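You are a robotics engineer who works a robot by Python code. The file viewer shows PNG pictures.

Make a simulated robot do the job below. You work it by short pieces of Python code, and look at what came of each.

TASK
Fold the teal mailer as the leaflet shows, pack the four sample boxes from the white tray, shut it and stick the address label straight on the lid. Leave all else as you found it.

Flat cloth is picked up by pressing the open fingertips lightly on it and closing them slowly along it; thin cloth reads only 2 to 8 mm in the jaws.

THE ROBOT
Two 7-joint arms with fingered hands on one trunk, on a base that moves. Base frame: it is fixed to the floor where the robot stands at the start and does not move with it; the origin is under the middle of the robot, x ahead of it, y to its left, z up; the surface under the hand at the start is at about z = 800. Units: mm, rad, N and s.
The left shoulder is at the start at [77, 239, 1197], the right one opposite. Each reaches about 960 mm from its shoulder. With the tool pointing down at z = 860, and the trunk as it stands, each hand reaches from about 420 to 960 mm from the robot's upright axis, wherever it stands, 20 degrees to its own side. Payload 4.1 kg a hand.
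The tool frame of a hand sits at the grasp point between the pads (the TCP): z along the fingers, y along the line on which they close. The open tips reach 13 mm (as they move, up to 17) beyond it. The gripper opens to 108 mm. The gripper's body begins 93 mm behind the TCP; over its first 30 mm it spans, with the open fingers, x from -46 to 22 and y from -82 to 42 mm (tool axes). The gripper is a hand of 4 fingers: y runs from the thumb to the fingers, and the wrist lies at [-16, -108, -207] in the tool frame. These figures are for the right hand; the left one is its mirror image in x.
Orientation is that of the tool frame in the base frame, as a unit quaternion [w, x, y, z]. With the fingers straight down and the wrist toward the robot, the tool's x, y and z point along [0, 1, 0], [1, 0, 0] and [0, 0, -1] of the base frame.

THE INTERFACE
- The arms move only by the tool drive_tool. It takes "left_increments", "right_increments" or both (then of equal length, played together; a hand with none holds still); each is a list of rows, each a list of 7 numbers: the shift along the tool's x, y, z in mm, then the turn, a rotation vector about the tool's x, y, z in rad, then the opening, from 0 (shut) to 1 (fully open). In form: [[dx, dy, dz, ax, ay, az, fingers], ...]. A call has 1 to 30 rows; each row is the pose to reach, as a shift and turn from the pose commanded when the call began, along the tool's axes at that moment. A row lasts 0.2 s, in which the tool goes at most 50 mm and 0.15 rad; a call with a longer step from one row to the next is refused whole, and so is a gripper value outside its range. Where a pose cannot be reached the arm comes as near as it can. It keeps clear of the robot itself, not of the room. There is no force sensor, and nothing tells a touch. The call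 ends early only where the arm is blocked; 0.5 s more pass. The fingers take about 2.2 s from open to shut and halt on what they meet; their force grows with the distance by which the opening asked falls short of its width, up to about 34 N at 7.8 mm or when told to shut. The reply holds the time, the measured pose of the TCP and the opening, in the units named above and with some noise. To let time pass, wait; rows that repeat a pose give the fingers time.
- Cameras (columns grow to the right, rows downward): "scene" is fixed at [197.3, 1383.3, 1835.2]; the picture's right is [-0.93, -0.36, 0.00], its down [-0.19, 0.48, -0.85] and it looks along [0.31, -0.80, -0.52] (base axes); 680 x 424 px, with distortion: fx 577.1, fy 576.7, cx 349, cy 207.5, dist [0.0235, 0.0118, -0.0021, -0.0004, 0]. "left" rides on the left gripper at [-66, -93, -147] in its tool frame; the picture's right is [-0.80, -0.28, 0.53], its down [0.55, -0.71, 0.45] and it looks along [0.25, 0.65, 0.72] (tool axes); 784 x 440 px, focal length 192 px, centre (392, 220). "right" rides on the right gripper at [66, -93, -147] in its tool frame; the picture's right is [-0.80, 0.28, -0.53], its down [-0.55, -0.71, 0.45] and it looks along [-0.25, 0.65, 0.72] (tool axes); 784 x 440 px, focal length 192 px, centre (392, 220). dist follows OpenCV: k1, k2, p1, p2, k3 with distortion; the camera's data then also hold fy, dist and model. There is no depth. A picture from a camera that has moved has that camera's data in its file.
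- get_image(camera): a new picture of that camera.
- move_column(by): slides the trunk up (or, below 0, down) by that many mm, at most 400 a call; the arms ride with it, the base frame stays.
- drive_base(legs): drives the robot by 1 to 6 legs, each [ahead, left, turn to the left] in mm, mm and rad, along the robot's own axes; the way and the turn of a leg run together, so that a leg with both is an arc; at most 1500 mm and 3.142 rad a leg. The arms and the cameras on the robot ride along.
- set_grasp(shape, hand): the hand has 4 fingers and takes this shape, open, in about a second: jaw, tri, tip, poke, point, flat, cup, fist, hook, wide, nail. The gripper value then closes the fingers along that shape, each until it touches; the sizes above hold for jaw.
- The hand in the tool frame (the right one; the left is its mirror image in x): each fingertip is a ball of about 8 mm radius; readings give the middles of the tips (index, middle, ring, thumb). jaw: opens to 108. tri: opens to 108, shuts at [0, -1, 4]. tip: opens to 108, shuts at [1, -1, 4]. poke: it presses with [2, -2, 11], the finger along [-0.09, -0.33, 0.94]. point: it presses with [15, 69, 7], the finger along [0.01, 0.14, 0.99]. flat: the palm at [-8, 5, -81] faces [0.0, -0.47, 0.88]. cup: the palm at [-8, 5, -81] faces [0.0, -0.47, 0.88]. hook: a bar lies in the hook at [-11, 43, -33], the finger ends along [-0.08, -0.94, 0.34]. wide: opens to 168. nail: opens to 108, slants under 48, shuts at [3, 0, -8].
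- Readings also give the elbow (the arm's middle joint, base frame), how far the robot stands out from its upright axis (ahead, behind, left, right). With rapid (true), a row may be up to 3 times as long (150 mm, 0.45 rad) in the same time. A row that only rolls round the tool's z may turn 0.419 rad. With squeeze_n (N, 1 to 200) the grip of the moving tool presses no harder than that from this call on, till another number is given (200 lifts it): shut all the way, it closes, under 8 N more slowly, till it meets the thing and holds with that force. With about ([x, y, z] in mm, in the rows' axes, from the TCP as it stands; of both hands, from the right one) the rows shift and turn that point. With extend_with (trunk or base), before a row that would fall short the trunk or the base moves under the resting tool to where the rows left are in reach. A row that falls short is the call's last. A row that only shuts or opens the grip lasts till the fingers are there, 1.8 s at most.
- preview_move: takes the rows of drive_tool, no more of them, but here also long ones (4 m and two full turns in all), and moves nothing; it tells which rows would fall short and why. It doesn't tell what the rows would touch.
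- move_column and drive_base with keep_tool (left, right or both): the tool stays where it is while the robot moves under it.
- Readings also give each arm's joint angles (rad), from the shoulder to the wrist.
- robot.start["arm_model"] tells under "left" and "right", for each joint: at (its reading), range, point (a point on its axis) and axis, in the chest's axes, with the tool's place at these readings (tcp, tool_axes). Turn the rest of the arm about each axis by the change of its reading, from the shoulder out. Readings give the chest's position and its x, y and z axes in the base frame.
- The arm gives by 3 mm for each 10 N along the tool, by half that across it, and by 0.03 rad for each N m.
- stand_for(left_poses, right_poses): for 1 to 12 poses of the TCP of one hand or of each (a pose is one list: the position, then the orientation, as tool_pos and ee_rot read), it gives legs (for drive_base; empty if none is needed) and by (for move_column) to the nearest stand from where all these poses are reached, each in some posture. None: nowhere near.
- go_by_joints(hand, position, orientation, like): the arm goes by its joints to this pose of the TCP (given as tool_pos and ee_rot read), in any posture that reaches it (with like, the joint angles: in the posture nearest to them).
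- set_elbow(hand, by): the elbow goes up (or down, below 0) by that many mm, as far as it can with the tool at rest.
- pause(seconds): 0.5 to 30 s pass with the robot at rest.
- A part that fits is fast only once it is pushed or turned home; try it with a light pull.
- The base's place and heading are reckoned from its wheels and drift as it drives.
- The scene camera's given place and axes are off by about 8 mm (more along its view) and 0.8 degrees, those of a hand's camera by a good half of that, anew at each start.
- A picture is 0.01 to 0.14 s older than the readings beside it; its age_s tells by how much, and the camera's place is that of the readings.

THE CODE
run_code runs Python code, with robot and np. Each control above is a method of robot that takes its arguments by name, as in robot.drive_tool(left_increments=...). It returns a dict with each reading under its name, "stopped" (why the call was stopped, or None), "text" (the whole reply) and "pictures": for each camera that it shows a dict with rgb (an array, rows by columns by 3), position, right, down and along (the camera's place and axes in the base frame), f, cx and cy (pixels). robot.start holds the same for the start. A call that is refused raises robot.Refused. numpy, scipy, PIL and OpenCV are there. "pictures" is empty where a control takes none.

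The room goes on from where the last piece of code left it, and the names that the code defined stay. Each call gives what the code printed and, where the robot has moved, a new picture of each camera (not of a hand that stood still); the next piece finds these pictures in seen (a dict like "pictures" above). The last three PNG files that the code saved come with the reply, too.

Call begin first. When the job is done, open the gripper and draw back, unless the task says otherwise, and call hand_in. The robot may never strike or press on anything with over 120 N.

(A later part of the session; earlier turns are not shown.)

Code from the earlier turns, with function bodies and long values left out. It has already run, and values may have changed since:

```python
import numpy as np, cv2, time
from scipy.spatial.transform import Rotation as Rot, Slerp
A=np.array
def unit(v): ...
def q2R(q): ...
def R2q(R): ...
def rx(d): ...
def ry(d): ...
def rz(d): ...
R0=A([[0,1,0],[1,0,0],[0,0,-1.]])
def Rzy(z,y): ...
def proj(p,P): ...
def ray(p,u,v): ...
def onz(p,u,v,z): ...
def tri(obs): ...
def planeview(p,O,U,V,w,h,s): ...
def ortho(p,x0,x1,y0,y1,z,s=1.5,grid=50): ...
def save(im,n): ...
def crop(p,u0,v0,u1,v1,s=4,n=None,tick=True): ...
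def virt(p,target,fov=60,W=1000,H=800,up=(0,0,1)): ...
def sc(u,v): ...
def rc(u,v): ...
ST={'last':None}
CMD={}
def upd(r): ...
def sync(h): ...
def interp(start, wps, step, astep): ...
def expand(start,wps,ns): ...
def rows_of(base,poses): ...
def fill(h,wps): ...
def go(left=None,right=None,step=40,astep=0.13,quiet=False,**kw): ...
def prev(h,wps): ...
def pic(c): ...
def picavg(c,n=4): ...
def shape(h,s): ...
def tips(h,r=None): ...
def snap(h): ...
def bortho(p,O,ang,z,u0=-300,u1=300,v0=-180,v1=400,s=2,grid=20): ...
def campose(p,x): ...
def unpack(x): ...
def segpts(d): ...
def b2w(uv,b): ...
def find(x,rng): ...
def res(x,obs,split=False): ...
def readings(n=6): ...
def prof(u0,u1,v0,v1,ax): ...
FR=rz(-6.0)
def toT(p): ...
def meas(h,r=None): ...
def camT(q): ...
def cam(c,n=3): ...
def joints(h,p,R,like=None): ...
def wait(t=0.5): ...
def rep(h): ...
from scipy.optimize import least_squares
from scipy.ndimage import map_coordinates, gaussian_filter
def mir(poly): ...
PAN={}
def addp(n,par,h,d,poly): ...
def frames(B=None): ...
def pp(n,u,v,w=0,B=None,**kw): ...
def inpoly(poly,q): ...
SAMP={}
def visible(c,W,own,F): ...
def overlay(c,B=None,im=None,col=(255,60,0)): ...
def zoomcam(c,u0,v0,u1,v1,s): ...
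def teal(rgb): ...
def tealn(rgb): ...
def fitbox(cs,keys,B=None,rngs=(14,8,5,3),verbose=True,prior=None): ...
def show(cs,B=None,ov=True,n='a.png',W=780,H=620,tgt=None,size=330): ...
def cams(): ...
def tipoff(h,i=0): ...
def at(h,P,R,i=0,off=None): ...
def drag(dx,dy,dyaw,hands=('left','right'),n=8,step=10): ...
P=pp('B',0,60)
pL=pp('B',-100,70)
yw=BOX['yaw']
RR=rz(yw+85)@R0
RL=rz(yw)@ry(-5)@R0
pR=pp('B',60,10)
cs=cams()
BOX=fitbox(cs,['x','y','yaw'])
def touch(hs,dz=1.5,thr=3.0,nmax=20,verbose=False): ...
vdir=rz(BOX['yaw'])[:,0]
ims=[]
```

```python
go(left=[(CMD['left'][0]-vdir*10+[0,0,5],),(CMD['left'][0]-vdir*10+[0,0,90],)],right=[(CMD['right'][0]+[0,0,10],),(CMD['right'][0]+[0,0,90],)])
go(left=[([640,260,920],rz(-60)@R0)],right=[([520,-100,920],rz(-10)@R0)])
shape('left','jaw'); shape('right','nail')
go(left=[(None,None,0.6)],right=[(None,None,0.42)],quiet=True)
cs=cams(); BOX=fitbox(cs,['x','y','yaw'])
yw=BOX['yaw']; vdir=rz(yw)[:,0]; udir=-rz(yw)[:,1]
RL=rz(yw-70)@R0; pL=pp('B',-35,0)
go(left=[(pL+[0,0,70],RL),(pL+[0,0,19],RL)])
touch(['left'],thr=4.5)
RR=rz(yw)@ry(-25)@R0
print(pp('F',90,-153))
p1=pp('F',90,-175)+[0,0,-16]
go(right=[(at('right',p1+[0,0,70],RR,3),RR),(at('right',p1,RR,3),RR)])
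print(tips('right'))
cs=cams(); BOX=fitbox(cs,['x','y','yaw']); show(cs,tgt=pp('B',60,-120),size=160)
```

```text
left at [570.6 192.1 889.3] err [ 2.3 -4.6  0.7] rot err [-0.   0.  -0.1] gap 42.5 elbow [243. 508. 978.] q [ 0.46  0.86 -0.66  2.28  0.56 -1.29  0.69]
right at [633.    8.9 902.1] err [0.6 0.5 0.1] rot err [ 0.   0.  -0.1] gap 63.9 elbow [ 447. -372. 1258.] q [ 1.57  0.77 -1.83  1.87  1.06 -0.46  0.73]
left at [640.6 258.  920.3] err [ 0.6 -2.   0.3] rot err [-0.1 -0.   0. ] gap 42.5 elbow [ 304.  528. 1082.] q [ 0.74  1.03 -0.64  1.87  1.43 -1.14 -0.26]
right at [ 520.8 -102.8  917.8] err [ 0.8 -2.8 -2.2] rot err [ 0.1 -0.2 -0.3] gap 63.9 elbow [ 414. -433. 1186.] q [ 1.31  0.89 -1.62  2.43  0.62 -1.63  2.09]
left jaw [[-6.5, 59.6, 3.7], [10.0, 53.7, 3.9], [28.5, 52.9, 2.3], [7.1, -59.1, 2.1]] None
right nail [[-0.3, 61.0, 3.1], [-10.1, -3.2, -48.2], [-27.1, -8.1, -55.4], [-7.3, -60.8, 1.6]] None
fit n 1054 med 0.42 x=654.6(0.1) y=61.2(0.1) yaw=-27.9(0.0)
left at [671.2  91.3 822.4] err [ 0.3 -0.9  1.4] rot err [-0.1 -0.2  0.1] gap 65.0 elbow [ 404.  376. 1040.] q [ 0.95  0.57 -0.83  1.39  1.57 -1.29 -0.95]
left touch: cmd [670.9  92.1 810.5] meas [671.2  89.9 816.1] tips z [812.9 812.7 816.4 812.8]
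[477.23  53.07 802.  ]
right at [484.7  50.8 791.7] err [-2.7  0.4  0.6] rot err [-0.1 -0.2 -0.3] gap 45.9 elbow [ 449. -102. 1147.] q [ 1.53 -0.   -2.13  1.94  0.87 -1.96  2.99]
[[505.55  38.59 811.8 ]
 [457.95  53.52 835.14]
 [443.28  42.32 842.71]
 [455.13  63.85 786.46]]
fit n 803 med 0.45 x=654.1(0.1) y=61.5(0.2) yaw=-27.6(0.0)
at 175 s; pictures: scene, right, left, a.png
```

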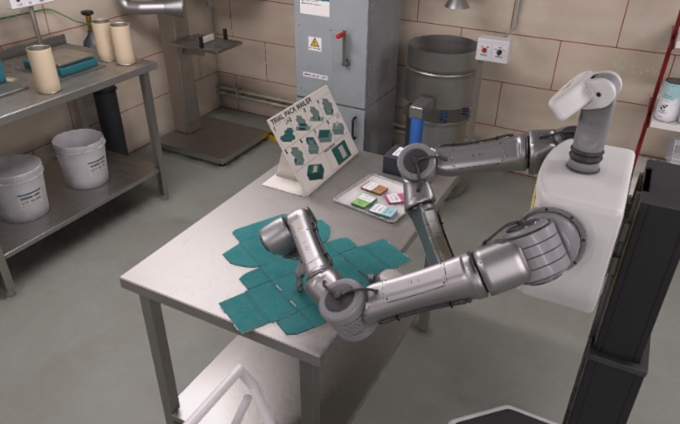

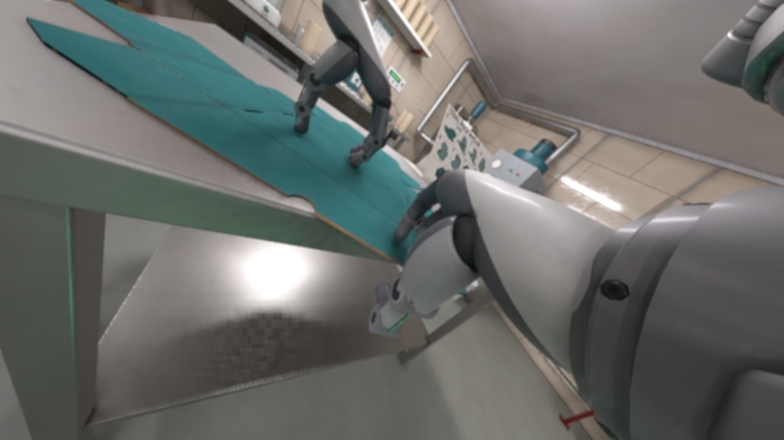

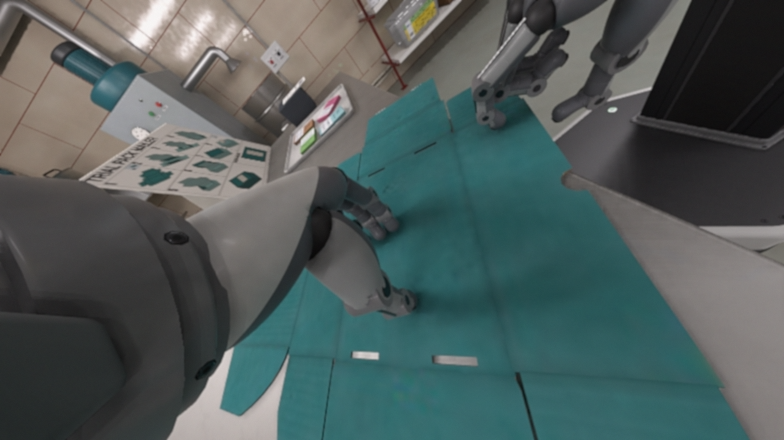

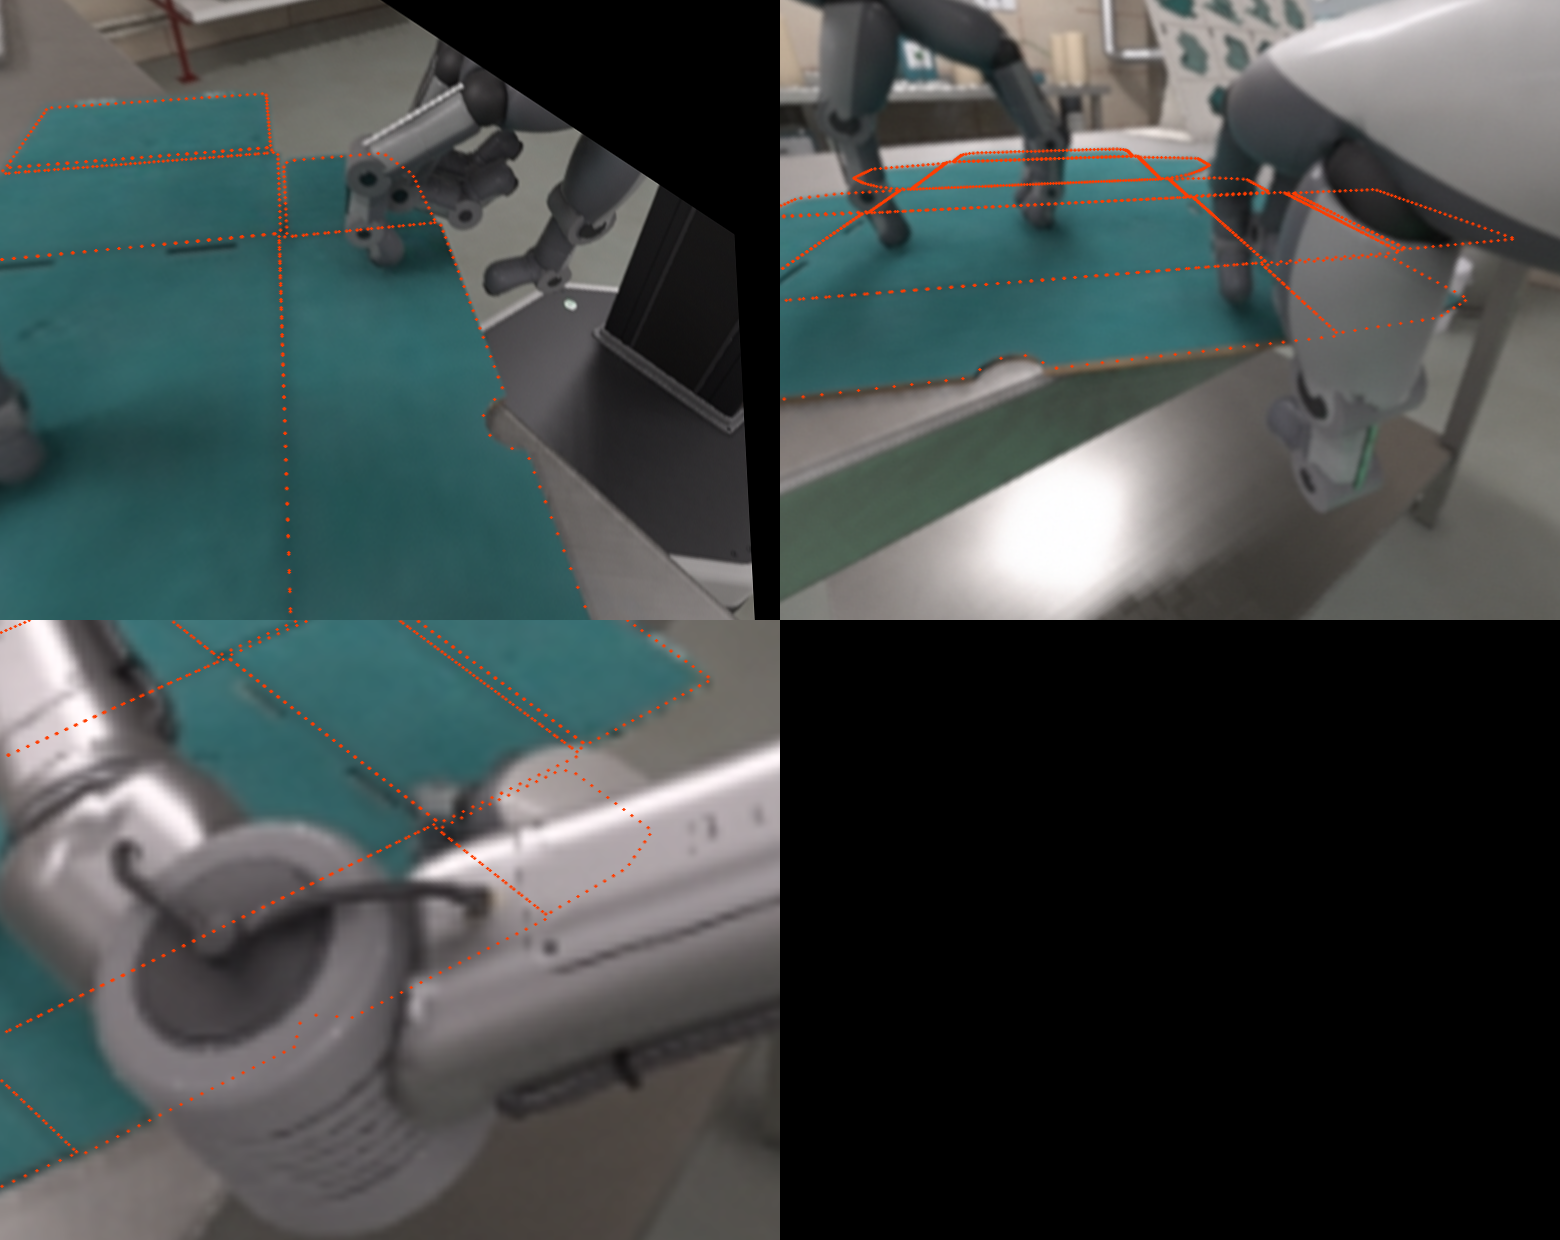

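```python
def toff(h,i): return tipoff(h,i)
TH=tipoff('right',3)
yw=BOX['yaw']
def fpose(th,u=90,rho=64,off=9.7,tilt=None):
    P=pp('F',u,-75.8-rho,-off,F=th)
    t=(25-25*min(th,110)/110) if tilt is None else tilt
    R=rz(yw)@ry(-t)@R0
    return (at('right',P,R,off=TH),R)
p0,R_=fpose(0,off=11.5)
go(right=[(CMD['right'][0]+[0,0,3],),(p0,R_)],step=8)
print(tips('right'))
go(right=[fpose(t) for t in range(5,46,5)],step=8)
rep('left')
BOX['F']=45
cs=cams(); BOX=fitbox(cs,['x','y','yaw','F','EFr','EFl']); show(cs,tgt=pp('B',0,-80),size=220)
```

```text
right at [518.8  34.5 795.6] err [ 0.6  0.7 -0. ] rot err [-0.3 -0.  -0. ] gap 45.9 elbow [ 455. -128. 1162.] q [ 1.55  0.06 -2.15  1.93  0.82 -1.89  2.93]
[[539.8   22.5  815.68]
 [492.14  37.1  839.1 ]
 [477.58  25.8  846.74]
 [489.1   47.26 790.4 ]]
right at [530.8  28.9 838.4] err [ 1.6  0.8 -1.3] rot err [-0.1 -0.4  0.2] gap 47.7 elbow [ 472. -175. 1210.] q [ 1.63  0.24 -2.03  2.05  0.87 -1.75  2.82]
left at [671.6  90.3 816.3] err [ 0.7 -1.8  5.8] rot err [-0.1 -0.3  0.1] gap 64.7 elbow [ 406.  375. 1038.] q [ 0.96  0.57 -0.84  1.38  1.58 -1.28 -0.96]
fit n 786 med 0.51 x=653.1(0.1) y=62.9(0.2) yaw=-27.5(0.0) F=43.3(0.1) EFr=-5.4(1.0) EFl=2.6(0.6)
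at 180 s; pictures: scene, right, a.png
```

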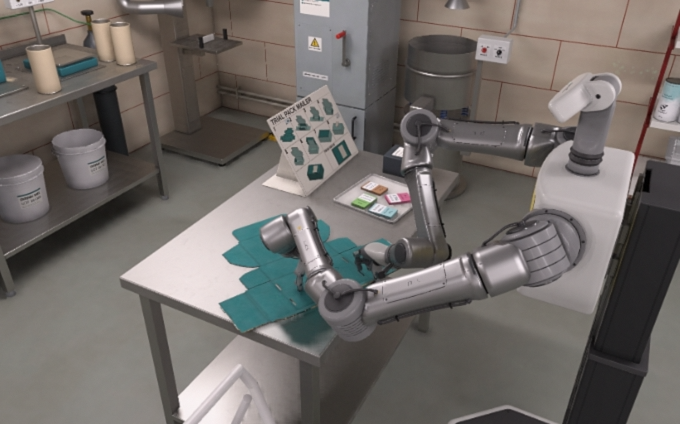

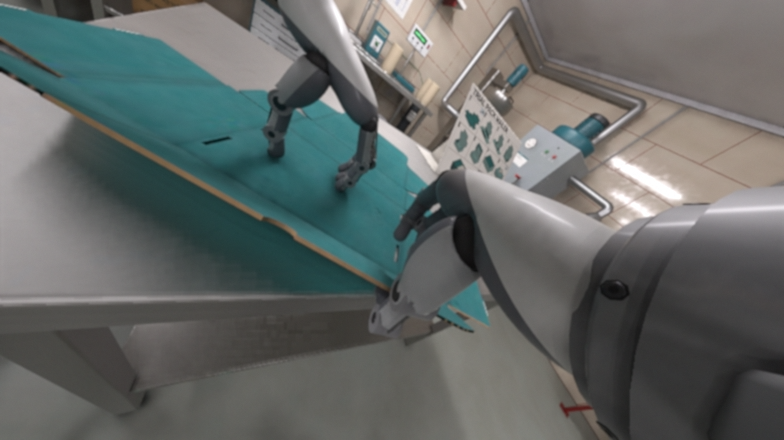

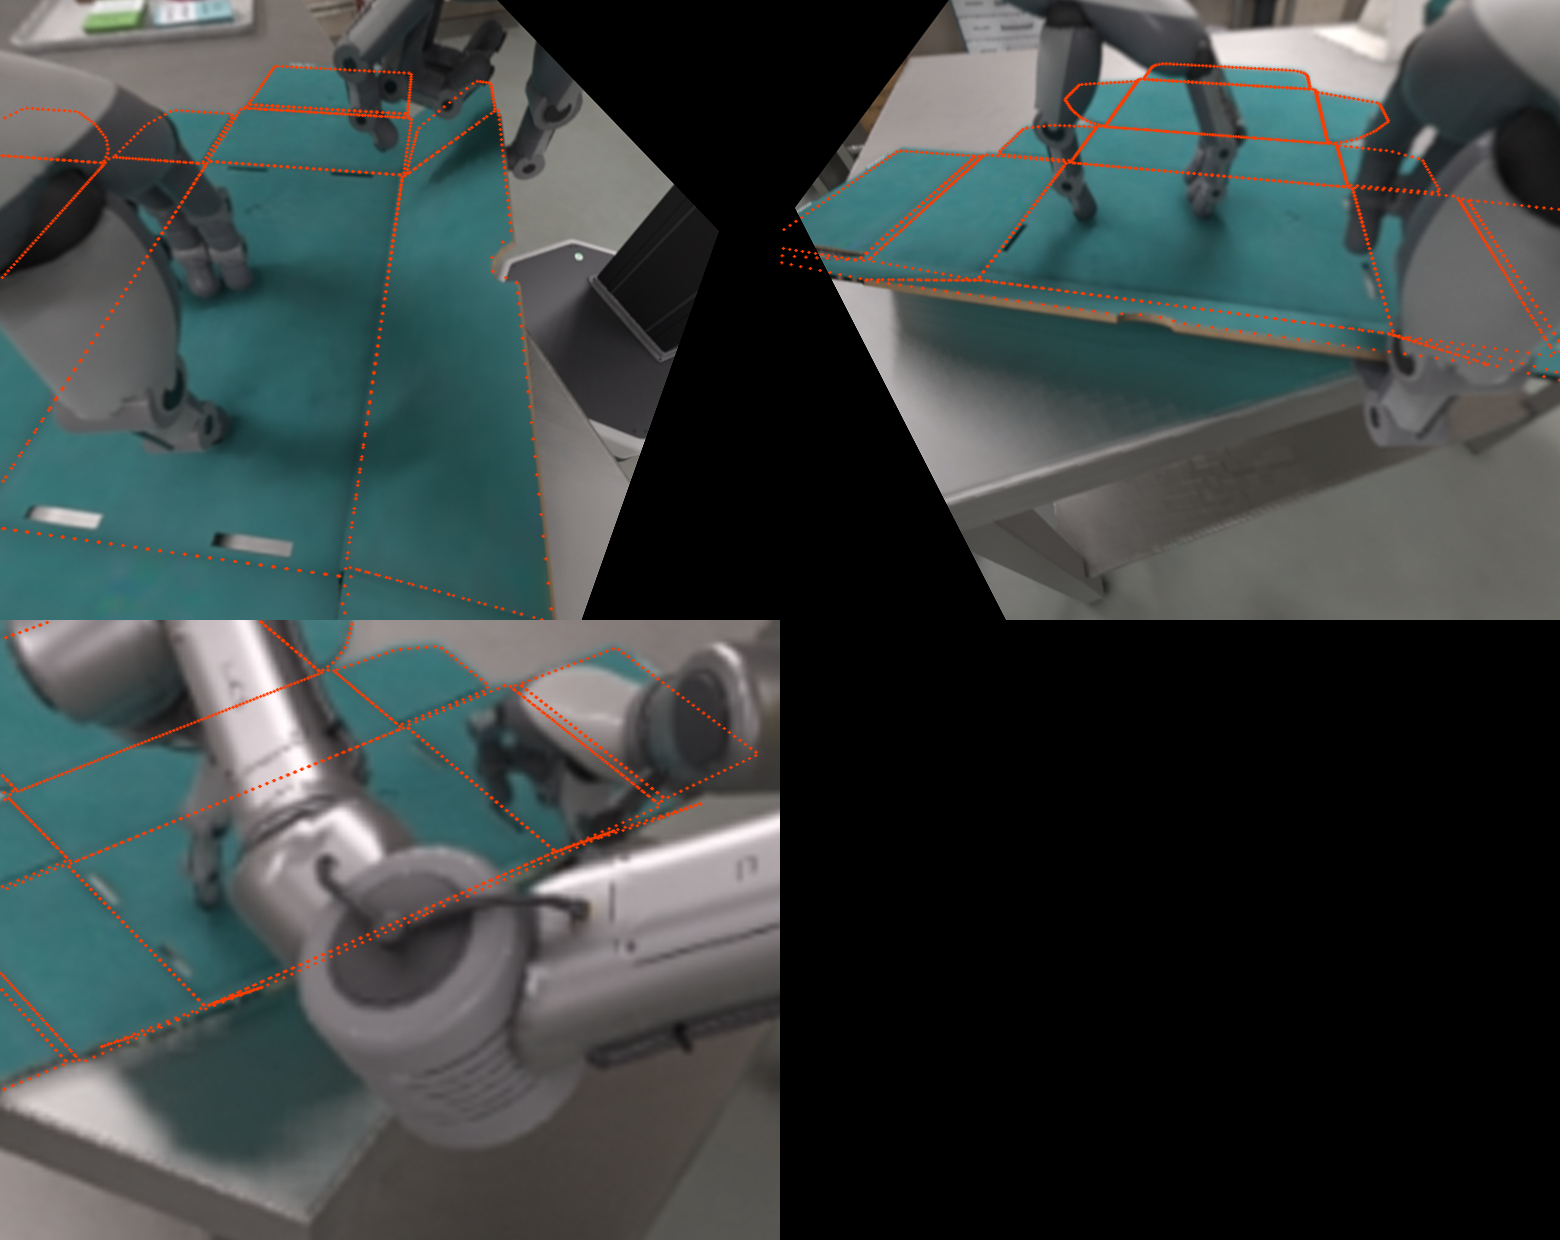

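```python
BOX.update(EFr=0,EFl=0)
go(right=[fpose(t) for t in range(50,91,5)],step=8)
BOX['F']=88
cs=cams(); BOX=fitbox(cs,['x','y','yaw','F']); show(cs[:2],tgt=pp('B',0,-80),size=220,n='a.png')
go(right=[fpose(t) for t in range(85,34,-5)],step=8)
cs=cams()
for f0 in (45,55,65,75,85):
    Bx=fitbox(cs,['F'],B=dict(BOX,F=f0))
show(cs[:2],ov=False,tgt=pp('B',0,-80),size=220,n='b.png')
```

```text
right at [567.   10.3 859.5] err [ 1.7  0.5 -0. ] rot err [-0.1 -0.3  0.1] gap 46.4 elbow [ 476. -234. 1241.] q [ 1.65  0.41 -1.96  2.04  0.91 -1.54  2.63]
fit n 728 med 0.32 x=661.0(0.2) y=57.3(0.2) yaw=-24.9(0.0) F=80.1(0.1)
right at [534.3  19.6 830.6] err [ 2.4  0.4 -0.8] rot err [ 0.2  0.1 -0. ] gap 46.9 elbow [ 473. -175. 1204.] q [ 1.61  0.22 -2.06  2.04  0.84 -1.77  2.84]
fit n 646 med 1.17 F=44.2(0.1)
fit n 628 med 1.2 F=54.6(0.3)
fit n 620 med 1.19 F=58.0(0.4)
fit n 568 med 1.19 F=72.3(0.6)
fit n 548 med 1.13 F=82.6(0.4)
at 185 s; pictures: scene, right, left, a.png, b.png
```

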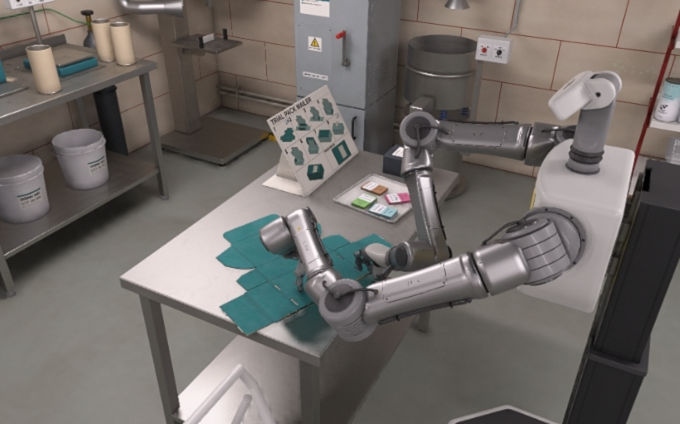

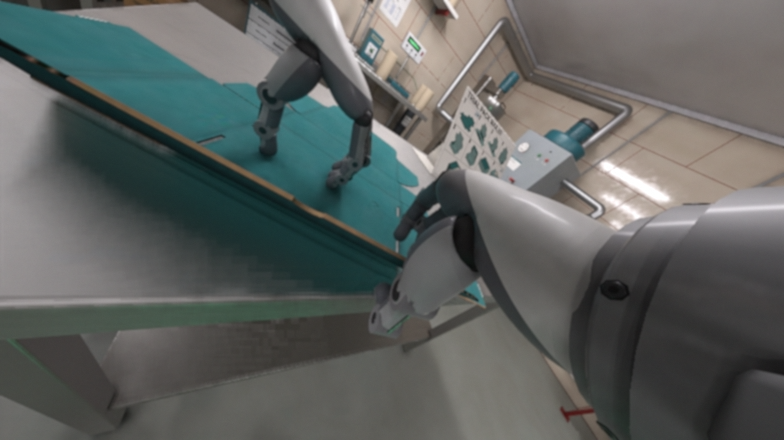

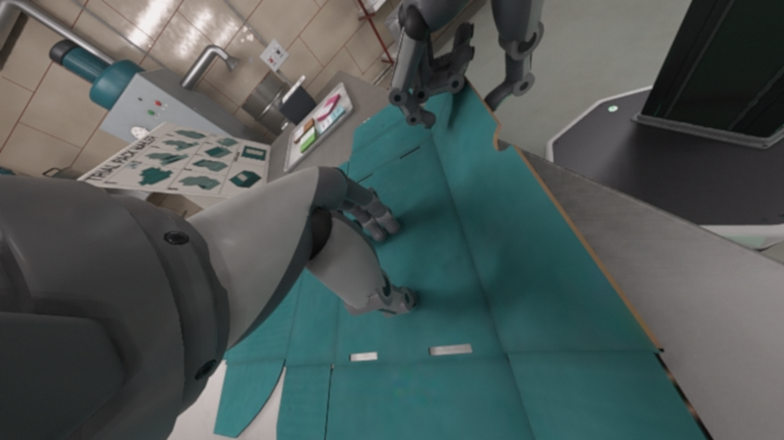

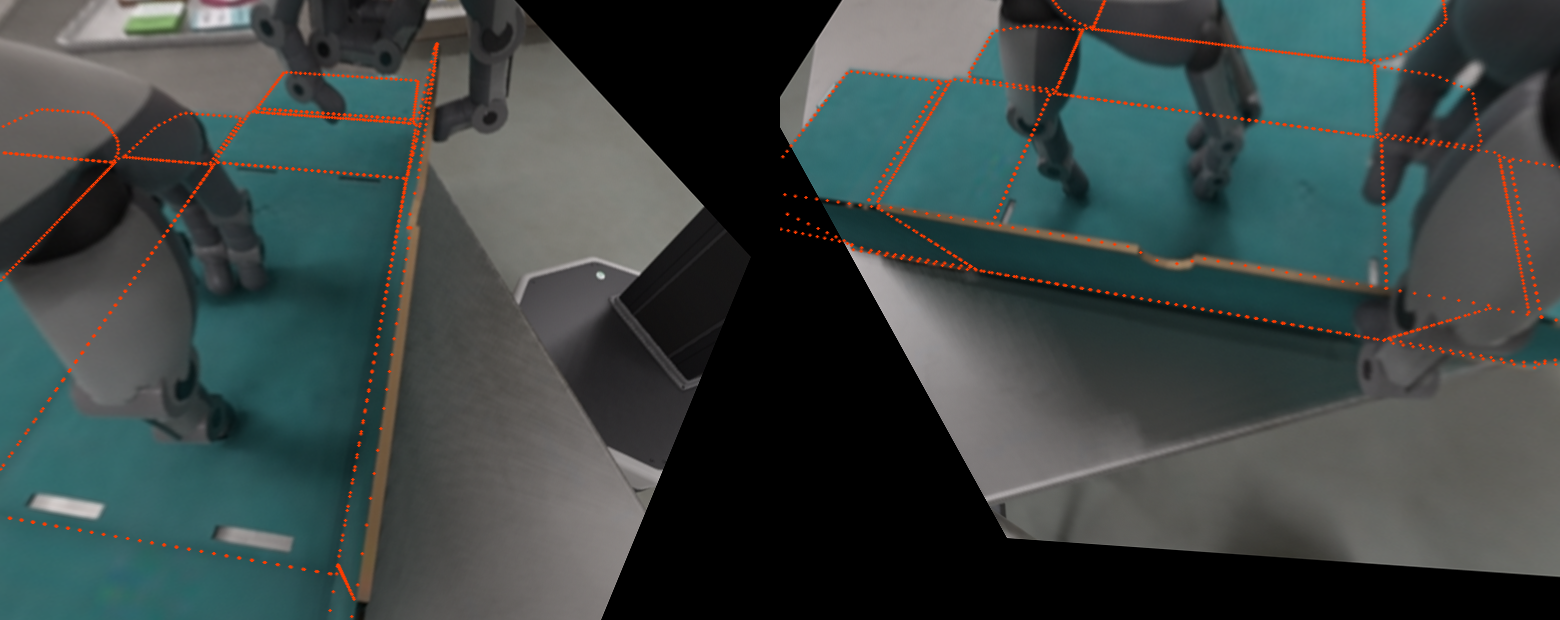

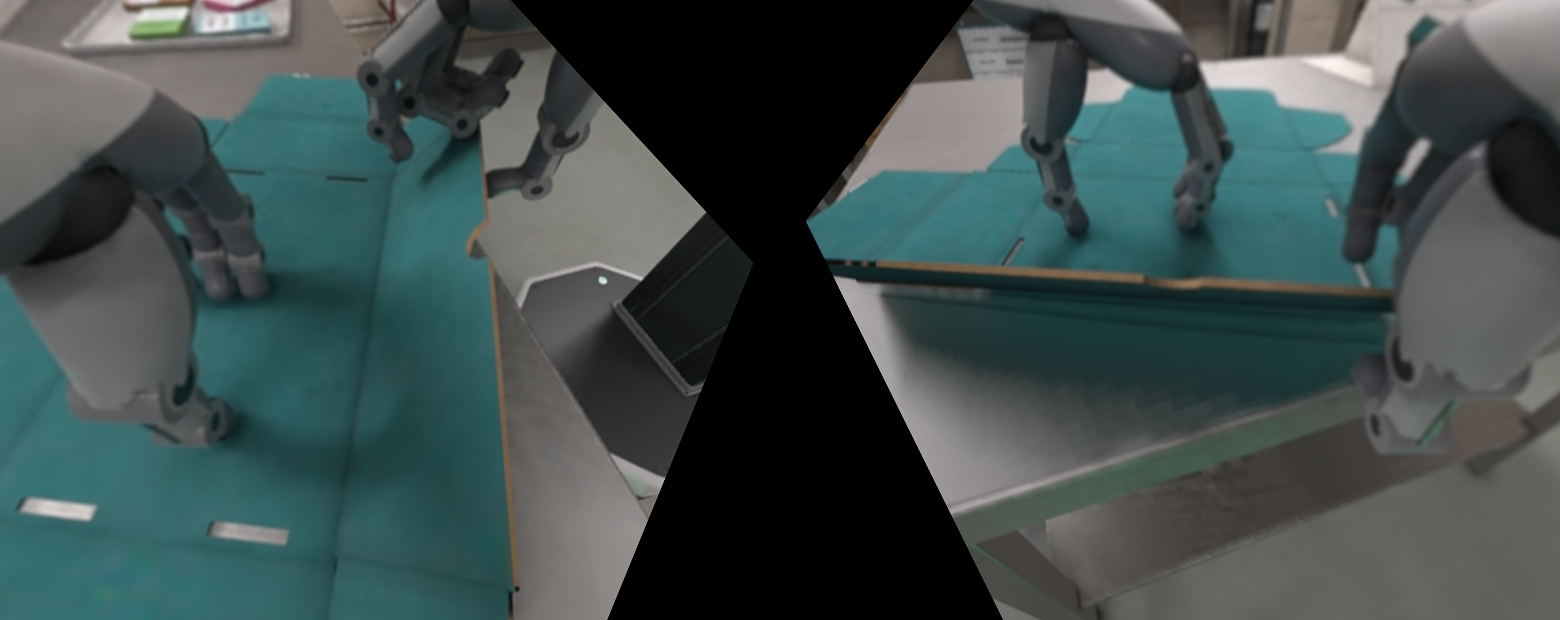

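```python
lib5=r'''
def brown(rgb):
    f=rgb.astype(np.float32); return (f[...,0]-f[...,2])/(f[...,0]+f[...,2]+25)
FREE={}
for n,p in PAN.items():
    S,Tg=SAMP[n]; fr=np.ones(len(S),bool)
    hs=([p] if n!='B' else [])+[q for q in PAN.values() if q['par']==n]
    for q in hs: fr&=abs((S[:,:2]-q['h'])@q['d'])>0.3
    FREE[n]=fr
def fitbox(cs,keys,B=None,rngs=(14,8,5,3),verbose=True,prior=None,only=None,ret=False):
    B=dict(B or BOX); x0=A([B[k] for k in keys],float); x=x0.copy()
    TE=[teal(c['rgb']) for c in cs]; TN=[tealn(c['rgb']) for c in cs]; BR=[brown(c['rgb']) for c in cs]
    def mk(x):
        D=dict(B); D.update({k:float(a) for k,a in zip(keys,x)}); return D
    for rng in rngs:
        F=frames(mk(x)); obs=[]
        for c,te,tn,br in zip(cs,TE,TN,BR):
            H,Wd=te.shape
            sil=np.zeros((H,Wd),np.uint8)
            for n,p in PAN.items():
                R,t=F[n]; W=SAMP[n][0]@R.T+t; W=W[(W-c['position'])@c['along']>15]
                if len(W)>2: cv2.fillPoly(sil,[np.clip(proj(c,W),-3000,3000).round().astype(np.int32)],1)
            sil=cv2.morphologyEx(sil,cv2.MORPH_CLOSE,np.ones((3,3),np.uint8))
            for n in (only or PAN):
                R,t=F[n]; S,Tg=SAMP[n]; W=S@R.T+t; vis=visible(c,W,n,F)&((W-c['position'])@c['along']>20)
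                px=proj(c,W); tg=proj(c,W+Tg@R.T)-px; tg/=np.linalg.norm(tg,axis=1)[:,None]+1e-9; nn=tg[:,::-1]*[1,-1]
                vis&=(px[:,0]>4)&(px[:,0]<Wd-5)&(px[:,1]>4)&(px[:,1]<H-5)
                out=np.cross(Tg,[0,0,1])@R.T; vw=c['position']-W; vw/=np.linalg.norm(vw,axis=1)[:,None]; facing=(out*vw).sum(1)
                SS=[];P_=[];N_=[]
                r_=rng*(0.6 if c.get('name')=='scene' else 1)+2; ts=np.arange(-r_,r_+.01,.5)
                for j in np.where(vis)[0]:
                    if FREE[n][j] and facing[j]>0.15:
                        q=px[j]+ts[:,None]*nn[j]; v=map_coordinates(br,[q[:,1],q[:,0]],order=1,mode='nearest'); m=np.argmax(v)
                        if v[m]>0.07 and 1<m<len(v)-2 and v[:m].min()<v[m]-.05 and v[m:].min()<v[m]-.05 and v.min()<-.08:
                            lo=m;hi=m; base=max(v[:m].min(),v[m:].min()); th=(v[m]+base)/2
                            while lo>0 and v[lo-1]>th: lo-=1
                            while hi<len(v)-1 and v[hi+1]>th: hi+=1
                            w=v[lo:hi+1]-th; SS.append(S[j]); P_.append((q[lo:hi+1]*w[:,None]).sum(0)/w.sum()); N_.append(nn[j]); continue
                    a=px[j]+3*nn[j]; b_=px[j]-3*nn[j]; sa=sil[int(round(a[1])),int(round(a[0]))]; sb=sil[int(round(b_[1])),int(round(b_[0]))]
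                    if sa==sb: continue
                    no=nn[j] if sb else -nn[j]
                    q=px[j]+ts[:,None]*no
                    v=map_coordinates(tn,[q[:,1],q[:,0]],order=1,mode='nearest')
                    cr=np.where((v[:-1]>=.2)&(v[1:]<.2))[0]
                    if len(cr)==0: continue
                    m=cr[np.argmin(abs(ts[cr]))]
                    v2=map_coordinates(te,[q[:,1],q[:,0]],order=1,mode='nearest'); lo=max(0,m-5); hi=min(len(v2)-1,m+6)
                    th=(v2[lo]+v2[hi])/2; k=np.where((v2[lo:hi]>=th)&(v2[lo+1:hi+1]<th))[0]
                    if len(k)==0: continue
                    m=lo+k[0]; f=(v2[m]-th)/(v2[m]-v2[m+1]); P_.append(q[m]*(1-f)+q[m+1]*f); N_.append(no)
                    SS.append(S[j]+[0,0,1.3*np.sign(vw[j]@R[:,2])])
                if SS: obs.append((c,n,A(SS),A(P_),A(N_)))
        if not obs: print('no obs'); return (mk(x),0) if ret else mk(x)
        def res(x,split=False):
            F=frames(mk(x)); r=[((proj(c,S@F[n][0].T+F[n][1])-P_)*N_).sum(1) for c,n,S,P_,N_ in obs]
            if split: return r
            return np.concatenate(r+[(x-x0)/(prior or 15)])
        s=least_squares(res,x,loss='cauchy',f_scale=max(1,rng/4),max_nfev=20); x=s.x
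    r=np.concatenate(res(x,True)); sd=np.sqrt(np.diag(np.linalg.pinv(s.jac.T@s.jac))); good=int((abs(r)<1.2).sum())
    if verbose: print('fit n',len(r),'good',good,'med',np.median(abs(r)).round(2),' '.join(f'{k}={a:.1f}({e:.1f})' for k,a,e in zip(keys,x,sd)))
    return (mk(x),good) if ret else mk(x)
def desc(n):
    o=[n]
    for k,p in PAN.items():
        if p['par']==n: o+=desc(k)
    return o
def scan(cs,key,vals,B=None,only=None):
    B=B or BOX; out=[]
    for v in vals:
        D,g=fitbox(cs,[key],B=dict(B,**{key:v}),rngs=(8,3),verbose=False,only=only or desc(key),ret=True); out.append((g,round(D[key],1)))
    out.sort(reverse=True); print(key,'scan',out[:5]); return dict(B,**{key:out[0][1]})
'''
exec(lib5)
BOX['z']=801.8
BOX['F']=55
BOX=fitbox(cs,['x','y','yaw'],only=[k for k in PAN if k not in desc('F')])
BOX=scan(cs,'F',range(35,90,5))
BOX=fitbox(cs,['x','y','yaw','F','EFl','pitch','roll','z'],rngs=(5,3)); show(cs[:2],tgt=pp('B',0,-80),size=220)
```

```text
fit n 632 good 538 med 0.36 x=665.8(0.2) y=55.9(0.3) yaw=-22.6(0.1)
F scan [(73, 48.7), (73, 48.6), (72, 48.6), (61, 49.2), (21, 60.2)]
fit n 843 good 670 med 0.33 x=666.9(0.2) y=55.8(0.3) yaw=-22.6(0.1) F=47.7(0.2) EFl=2.0(0.4) pitch=0.2(0.0) roll=-0.0(0.0) z=801.6(0.1)
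at 185 s; pictures: a.png
```

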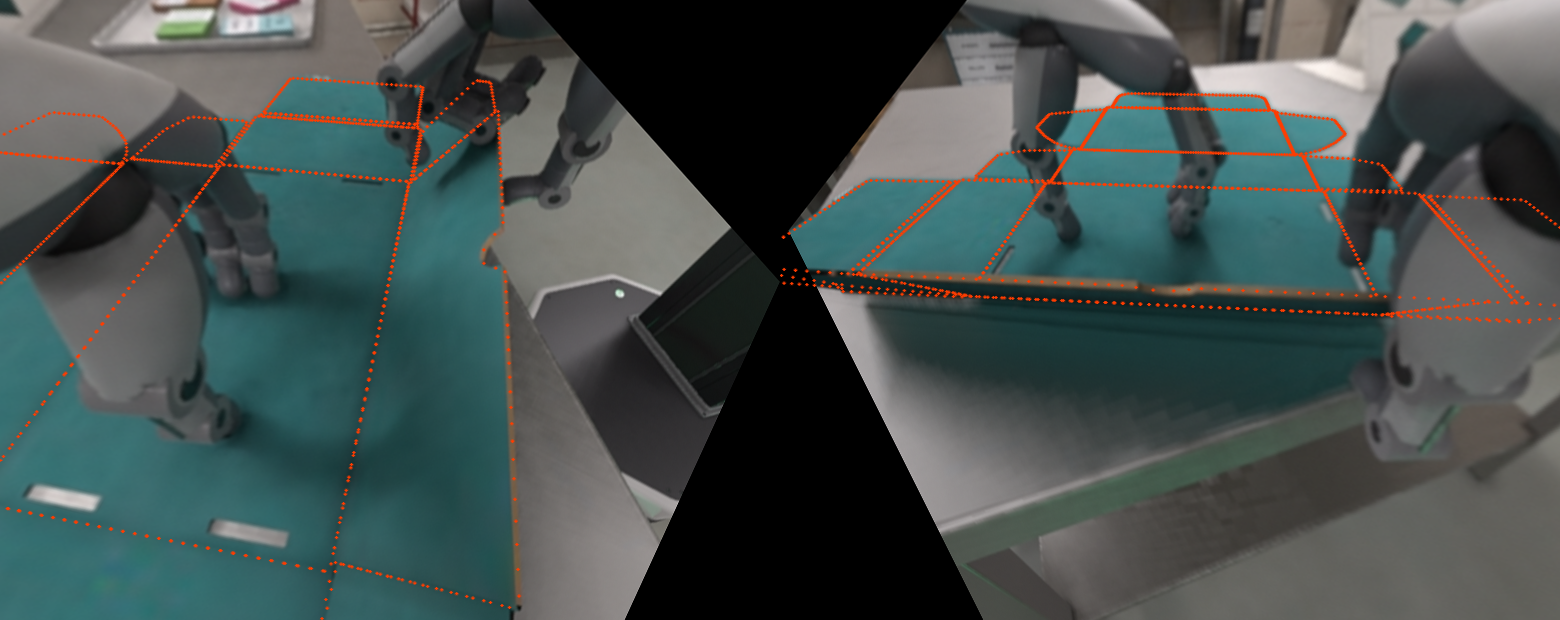

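```python
BOX.update(pitch=0,roll=0,z=801.8,EFl=0)
def inpan(n,P,B=None):
    R,t=frames(B)[n]; return (np.atleast_2d(P)-t)@R
print(inpan('F',tips('right')))
lib6=r'''
AM=robot.start['arm_model']
def chest():
    r=ST['last']; return toT(r['chest position']),FR.T@A(r['chest axes'],float).T
def fk(h,q,ch=None):
    m=AM[h]; R=np.eye(3); t=np.zeros(3); pts=[];axs=[]
    for i in range(7):
        a=unit(m['axis'][i]); p=A(m['point'][i]); pts.append(R@p+t); axs.append(R@a)
        Ri=Rot.from_rotvec(a*(q[i]-m['at'][i])).as_matrix(); t=R@(p-Ri@p)+t; R=R@Ri
    cp,cR=ch or chest()
    return cR@(R@A(m['tcp'])+t)+cp,cR@R@A(m['tool_axes']).T,A(pts)@cR.T+cp,A(axs)@cR.T
def ik(h,p,R,q0,ch=None,w=0.3,qref=None):
    lo,hi=A(AM[h]['range']).T; ch=ch or chest(); qref=A(q0 if qref is None else qref)
    def f(q):
        a,b,_,_=fk(h,q,ch); return np.r_[a-p,300*Rot.from_matrix(b@R.T).as_rotvec(),w*(q-qref)]
    s=least_squares(f,np.clip(q0,lo+.03,hi-.03),bounds=(lo+.02,hi-.02),max_nfev=60)
    return s.x,np.linalg.norm(s.fun[:6])
def qnow(h): return A(ST['last'][h+'_joint angles'],float)
def margin(h,q):
    lo,hi=A(AM[h]['range']).T; return float(np.minimum(q-lo,hi-q).min())
def postures(h,p,R,n=25,ch=None):
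    lo,hi=A(AM[h]['range']).T; out=[]; rs=np.random.RandomState(0)
    for i in range(n):
        q,e=ik(h,A(p,float),R,rs.uniform(lo,hi)*.8,ch,w=.05)
        if e<2: out.append((margin(h,q),q,fk(h,q,ch)[2][3]))
    out.sort(key=lambda a:-a[0]); return out
'''
exec(lib6)
for h in ('left','right'):
    a,b_,pts,_=fk(h,qnow(h)); print(a-meas(h)[0],np.degrees(Rot.from_matrix(b_@meas(h)[1].T).as_rotvec()),pts[3],toT(ST['last'][h+'_elbow']))
print(chest())
for m,q,el in postures('right',CMD['right'][0],CMD['right'][1]): print(round(m,2),q,el.round(0))
```

```text
[[  87.77 -113.34   25.88]
 [  93.12 -166.46   12.35]
 [ 109.3  -178.13   12.26]
 [  83.49 -140.59  -28.54]]
[-0.66  0.75  1.87] [-0.04 -0.13  0.11] [ 405.65  376.05 1039.22] [ 407.34  374.93 1040.4 ]
[-3.66  1.42  2.14] [-0.02 -0.3   0.09] [ 473.77 -173.37 1204.98] [ 472.72 -175.35 1204.2 ]
(array([   4.9 ,    3.13, 1199.1 ]), array([[ 1., -0.,  0.],
       [ 0.,  1.,  0.],
       [-0., -0.,  1.]]))
0.24 [ 0.29 -0.15 -0.88  1.71 -0.83 -1.77  1.2 ] [ 194. -150.  844.]
0.2 [ 0.33 -0.11 -0.92  1.72 -0.78 -1.81  1.24] [ 206. -161.  846.]
0.18 [ 0.34 -0.1  -0.93  1.72 -0.76 -1.83  1.26] [ 212. -166.  847.]
0.18 [ 0.22 -0.22 -0.81  1.69 -0.92 -1.68  1.12] [ 168. -125.  843.]
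0.18 [ 0.18 -0.22 -0.59  2.02  2.23  1.68 -2.4 ] [ 161. -131.  840.]
0.16 [ 0.17 -0.24 -0.58  2.02  2.22  1.66 -2.41] [ 156. -127.  840.]
0.15 [ 0.37 -0.07 -0.97  1.73 -0.71 -1.86  1.3 ] [ 224. -175.  850.]
0.14 [ 0.19 -0.26 -0.78  1.69 -0.97 -1.63  1.09] [ 155. -113.  845.]
0.13 [ 0.18 -0.27 -0.77  1.69 -0.97 -1.62  1.09] [ 154. -111.  845.]
0.12 [ 0.17 -0.28 -0.76  1.68 -0.99 -1.61  1.07] [ 149. -106.  846.]
0.11 [ 0.16 -0.29 -0.75  1.68 -1.   -1.59  1.07] [ 146. -103.  846.]
0.05 [ 0.44  0.02 -0.76  2.    2.49  1.95 -2.13] [ 256. -207.  860.]
0.04 [ 0.48  0.03 -1.08  1.76 -0.55 -1.97  1.44] [ 263. -204.  864.]
0.02 [ 0.09 -0.38 -0.68  1.67 -1.09 -1.49  1.  ] [122. -74. 854.]
0.02 [ 0.09 -0.38 -0.68  1.67 -1.09 -1.49  1.  ] [122. -74. 854.]
0.02 [ 2.25 -0.27 -2.54  2.04  1.17 -0.94 -2.98] [ 348.   39. 1337.]
0.02 [ 1.31  0.28 -1.51  1.78 -2.63  1.99 -0.97] [ 463. -223. 1110.]
0.02 [ 1.31  0.28 -1.51  1.78 -2.63  1.99 -0.97] [ 463. -223. 1110.]
0.02 [ 1.31  0.28 -1.51  1.78 -2.63  1.99 -0.97] [ 463. -223. 1110.]
at 185 s; pictures: none, as the robot has not moved
```

```python
go(right=[(CMD['right'][0]+[-10,0,70],),([520,-120,930],R0)],left=[(CMD['left'][0]+[0,0,40],)])
r=upd(robot.set_elbow(hand='right',by=-150)); rep('right')
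shape('right','point'); go(left=[(None,None,1.0)],quiet=True); wait(1)
cs=cams(); BOX=fitbox(cs,['x','y','yaw','F'])
yw=BOX['yaw']
RL=rz(yw-75)@R0; pL=pp('B',0,28)
go(left=[(pL+[0,0,40],RL),(pL+[0,0,18],RL)])
touch(['left'],thr=5.5)
print(ST['last']['right_fingertips'])
IX=tipoff('right',0)
def push(h,n,u,v,angs,R,off,w=-9.7,step=8,quiet=False):
    return go(**{h:[(at(h,pp(n,u,v,w,**{n:a}),R(a) if callable(R) else R,off=off),R(a) if callable(R) else R) for a in angs]},step=step,quiet=quiet)
RR=rz(yw+25)@ry(-25)@R0
P=pp('F',28,-142,-9.7,F=35)
print(prev('right',[(at('right',P+[-20,0,60],RR,off=IX),RR),(at('right',P,RR,off=IX),RR)]))
go(right=[(at('right',P+[-30,0,60],RR,off=IX),RR),(at('right',P+[-20,0,0],RR,off=IX),RR),(at('right',P,RR,off=IX),RR)],step=25)
cs=cams(); BOX=fitbox(cs,['x','y','yaw','F']); show(cs,tgt=pp('B',0,-80),size=220)
```

```text
Traceback (most recent call last):
  File "code30", line 2, in <module>
    go(right=[(CMD['right'][0]+[-10,0,70],),([520,-120,930],R0)],left=[(CMD['left'][0]+[0,0,40],)])
    ~~^^^^^^^^^^^^^^^^^^^^^^^^^^^^^^^^^^^^^^^^^^^^^^^^^^^^^^^^^^^^^^^^^^^^^^^^^^^^^^^^^^^^^^^^^^^^^
AssertionError
at 185 s; pictures: none, as the robot has not moved
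```

```python
_go=go
def go(left=None,right=None,**kw):
    if left and right:
        left=list(left); right=list(right)
        while len(left)<len(right): left.append((None,))
        while len(right)<len(left): right.append((None,))
    return _go(left=left,right=right,**kw)
go(right=[(CMD['right'][0]+[-10,0,70],),([520,-120,930],R0)],left=[(CMD['left'][0]+[0,0,40],)])
r=upd(robot.set_elbow(hand='right',by=-150)); rep('right')
shape('right','point'); go(left=[(None,None,1.0)],quiet=True); wait(1)
cs=cams(); BOX=fitbox(cs,['x','y','yaw','F'])
yw=BOX['yaw']
RL=rz(yw-75)@R0; pL=pp('B',0,28)
go(left=[(pL+[0,0,40],RL),(pL+[0,0,18],RL)])
touch(['left'],thr=5.5)
print(ST['last']['right_fingertips'])
IX=tipoff('right',0)
def push(h,n,u,v,angs,R,off,w=-9.7,step=8,quiet=False):
    return go(**{h:[(at(h,pp(n,u,v,w,**{n:a}),R(a) if callable(R) else R,off=off),R(a) if callable(R) else R) for a in angs]},step=step,quiet=quiet)
RR=rz(yw+25)@ry(-25)@R0
P=pp('F',28,-142,-9.7,F=35)
print(prev('right',[(at('right',P+[-20,0,60],RR,off=IX),RR),(at('right',P,RR,off=IX),RR)]))
go(right=[(at('right',P+[-30,0,60],RR,off=IX),RR),(at('right',P+[-20,0,0],RR,off=IX),RR),(at('right',P,RR,off=IX),RR)],step=25)
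cs=cams(); BOX=fitbox(cs,['x','y','yaw','F']); show(cs,tgt=pp('B',0,-80),size=220)
```

```text
left at [671.6  89.9 852.2] err [ 0.7 -2.2  1.7] rot err [-0.  -0.2 -0. ] gap 64.7 elbow [ 409.  384. 1054.] q [ 0.98  0.6  -0.82  1.43  1.6  -1.31 -0.91]
right at [ 522.5 -119.3  931.3] err [2.5 0.7 1.3] rot err [ 0.1 -0.2 -0.3] gap 46.9 elbow [ 411. -421. 1333.] q [ 1.76  0.96 -2.15  2.45  0.53 -1.18  2.23]
right at [ 523.  -120.5  931.1] err [ 3.  -0.5  1.1] rot err [ 0.1 -0.1 -0.3] gap 46.9 elbow [ 390. -473. 1185.] q [ 1.23  1.   -1.53  2.46  0.57 -1.52  1.85]
right point [[15.2, 73.2, -2.8], [-10.6, -8.4, -54.6], [-28.1, -11.4, -64.6], [10.9, 37.2, -29.5]] None
fit n 1021 good 780 med 0.63 x=666.4(0.2) y=54.3(0.2) yaw=-22.6(0.0) F=48.3(0.2)
left at [693.   40.3 821.2] err [ 0.7 -3.3  1.4] rot err [ 0.1  0.1 -0.2] gap 102.2 elbow [ 424.  325. 1049.] q [ 1.03  0.45 -0.86  1.23  1.56 -1.27 -0.97]
left touch: cmd [692.3  43.6 807.8] meas [692.9  42.4 814.2] tips z [811.  811.7 814.7 811.1]
[[15.6, 68.4, 0.0], [-11.2, -8.3, -61.3], [-27.1, -10.6, -68.1], [11.0, 33.9, -29.8]]
every row is in reach
right fingertips at the last pose, as now bent (base frame): [[598.0, 219.0, 831.0], [502.0, 199.0, 854.0], [496.0, 183.0, 860.0], [554.0, 218.0, 844.0]]
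right at [473.1  63.8 802.2] err [ 3.9  1.5 -0.7] rot err [ 0.  -0.1  0. ] gap 0.0 elbow [ 452. -220. 1088.] q [ 1.3   0.24 -2.11  2.08  0.1  -1.89  2.43]
fit n 879 good 706 med 0.59 x=668.2(0.2) y=56.0(0.3) yaw=-22.9(0.1) F=48.3(0.3)
at 206 s; pictures: scene, right, left, a.png
```

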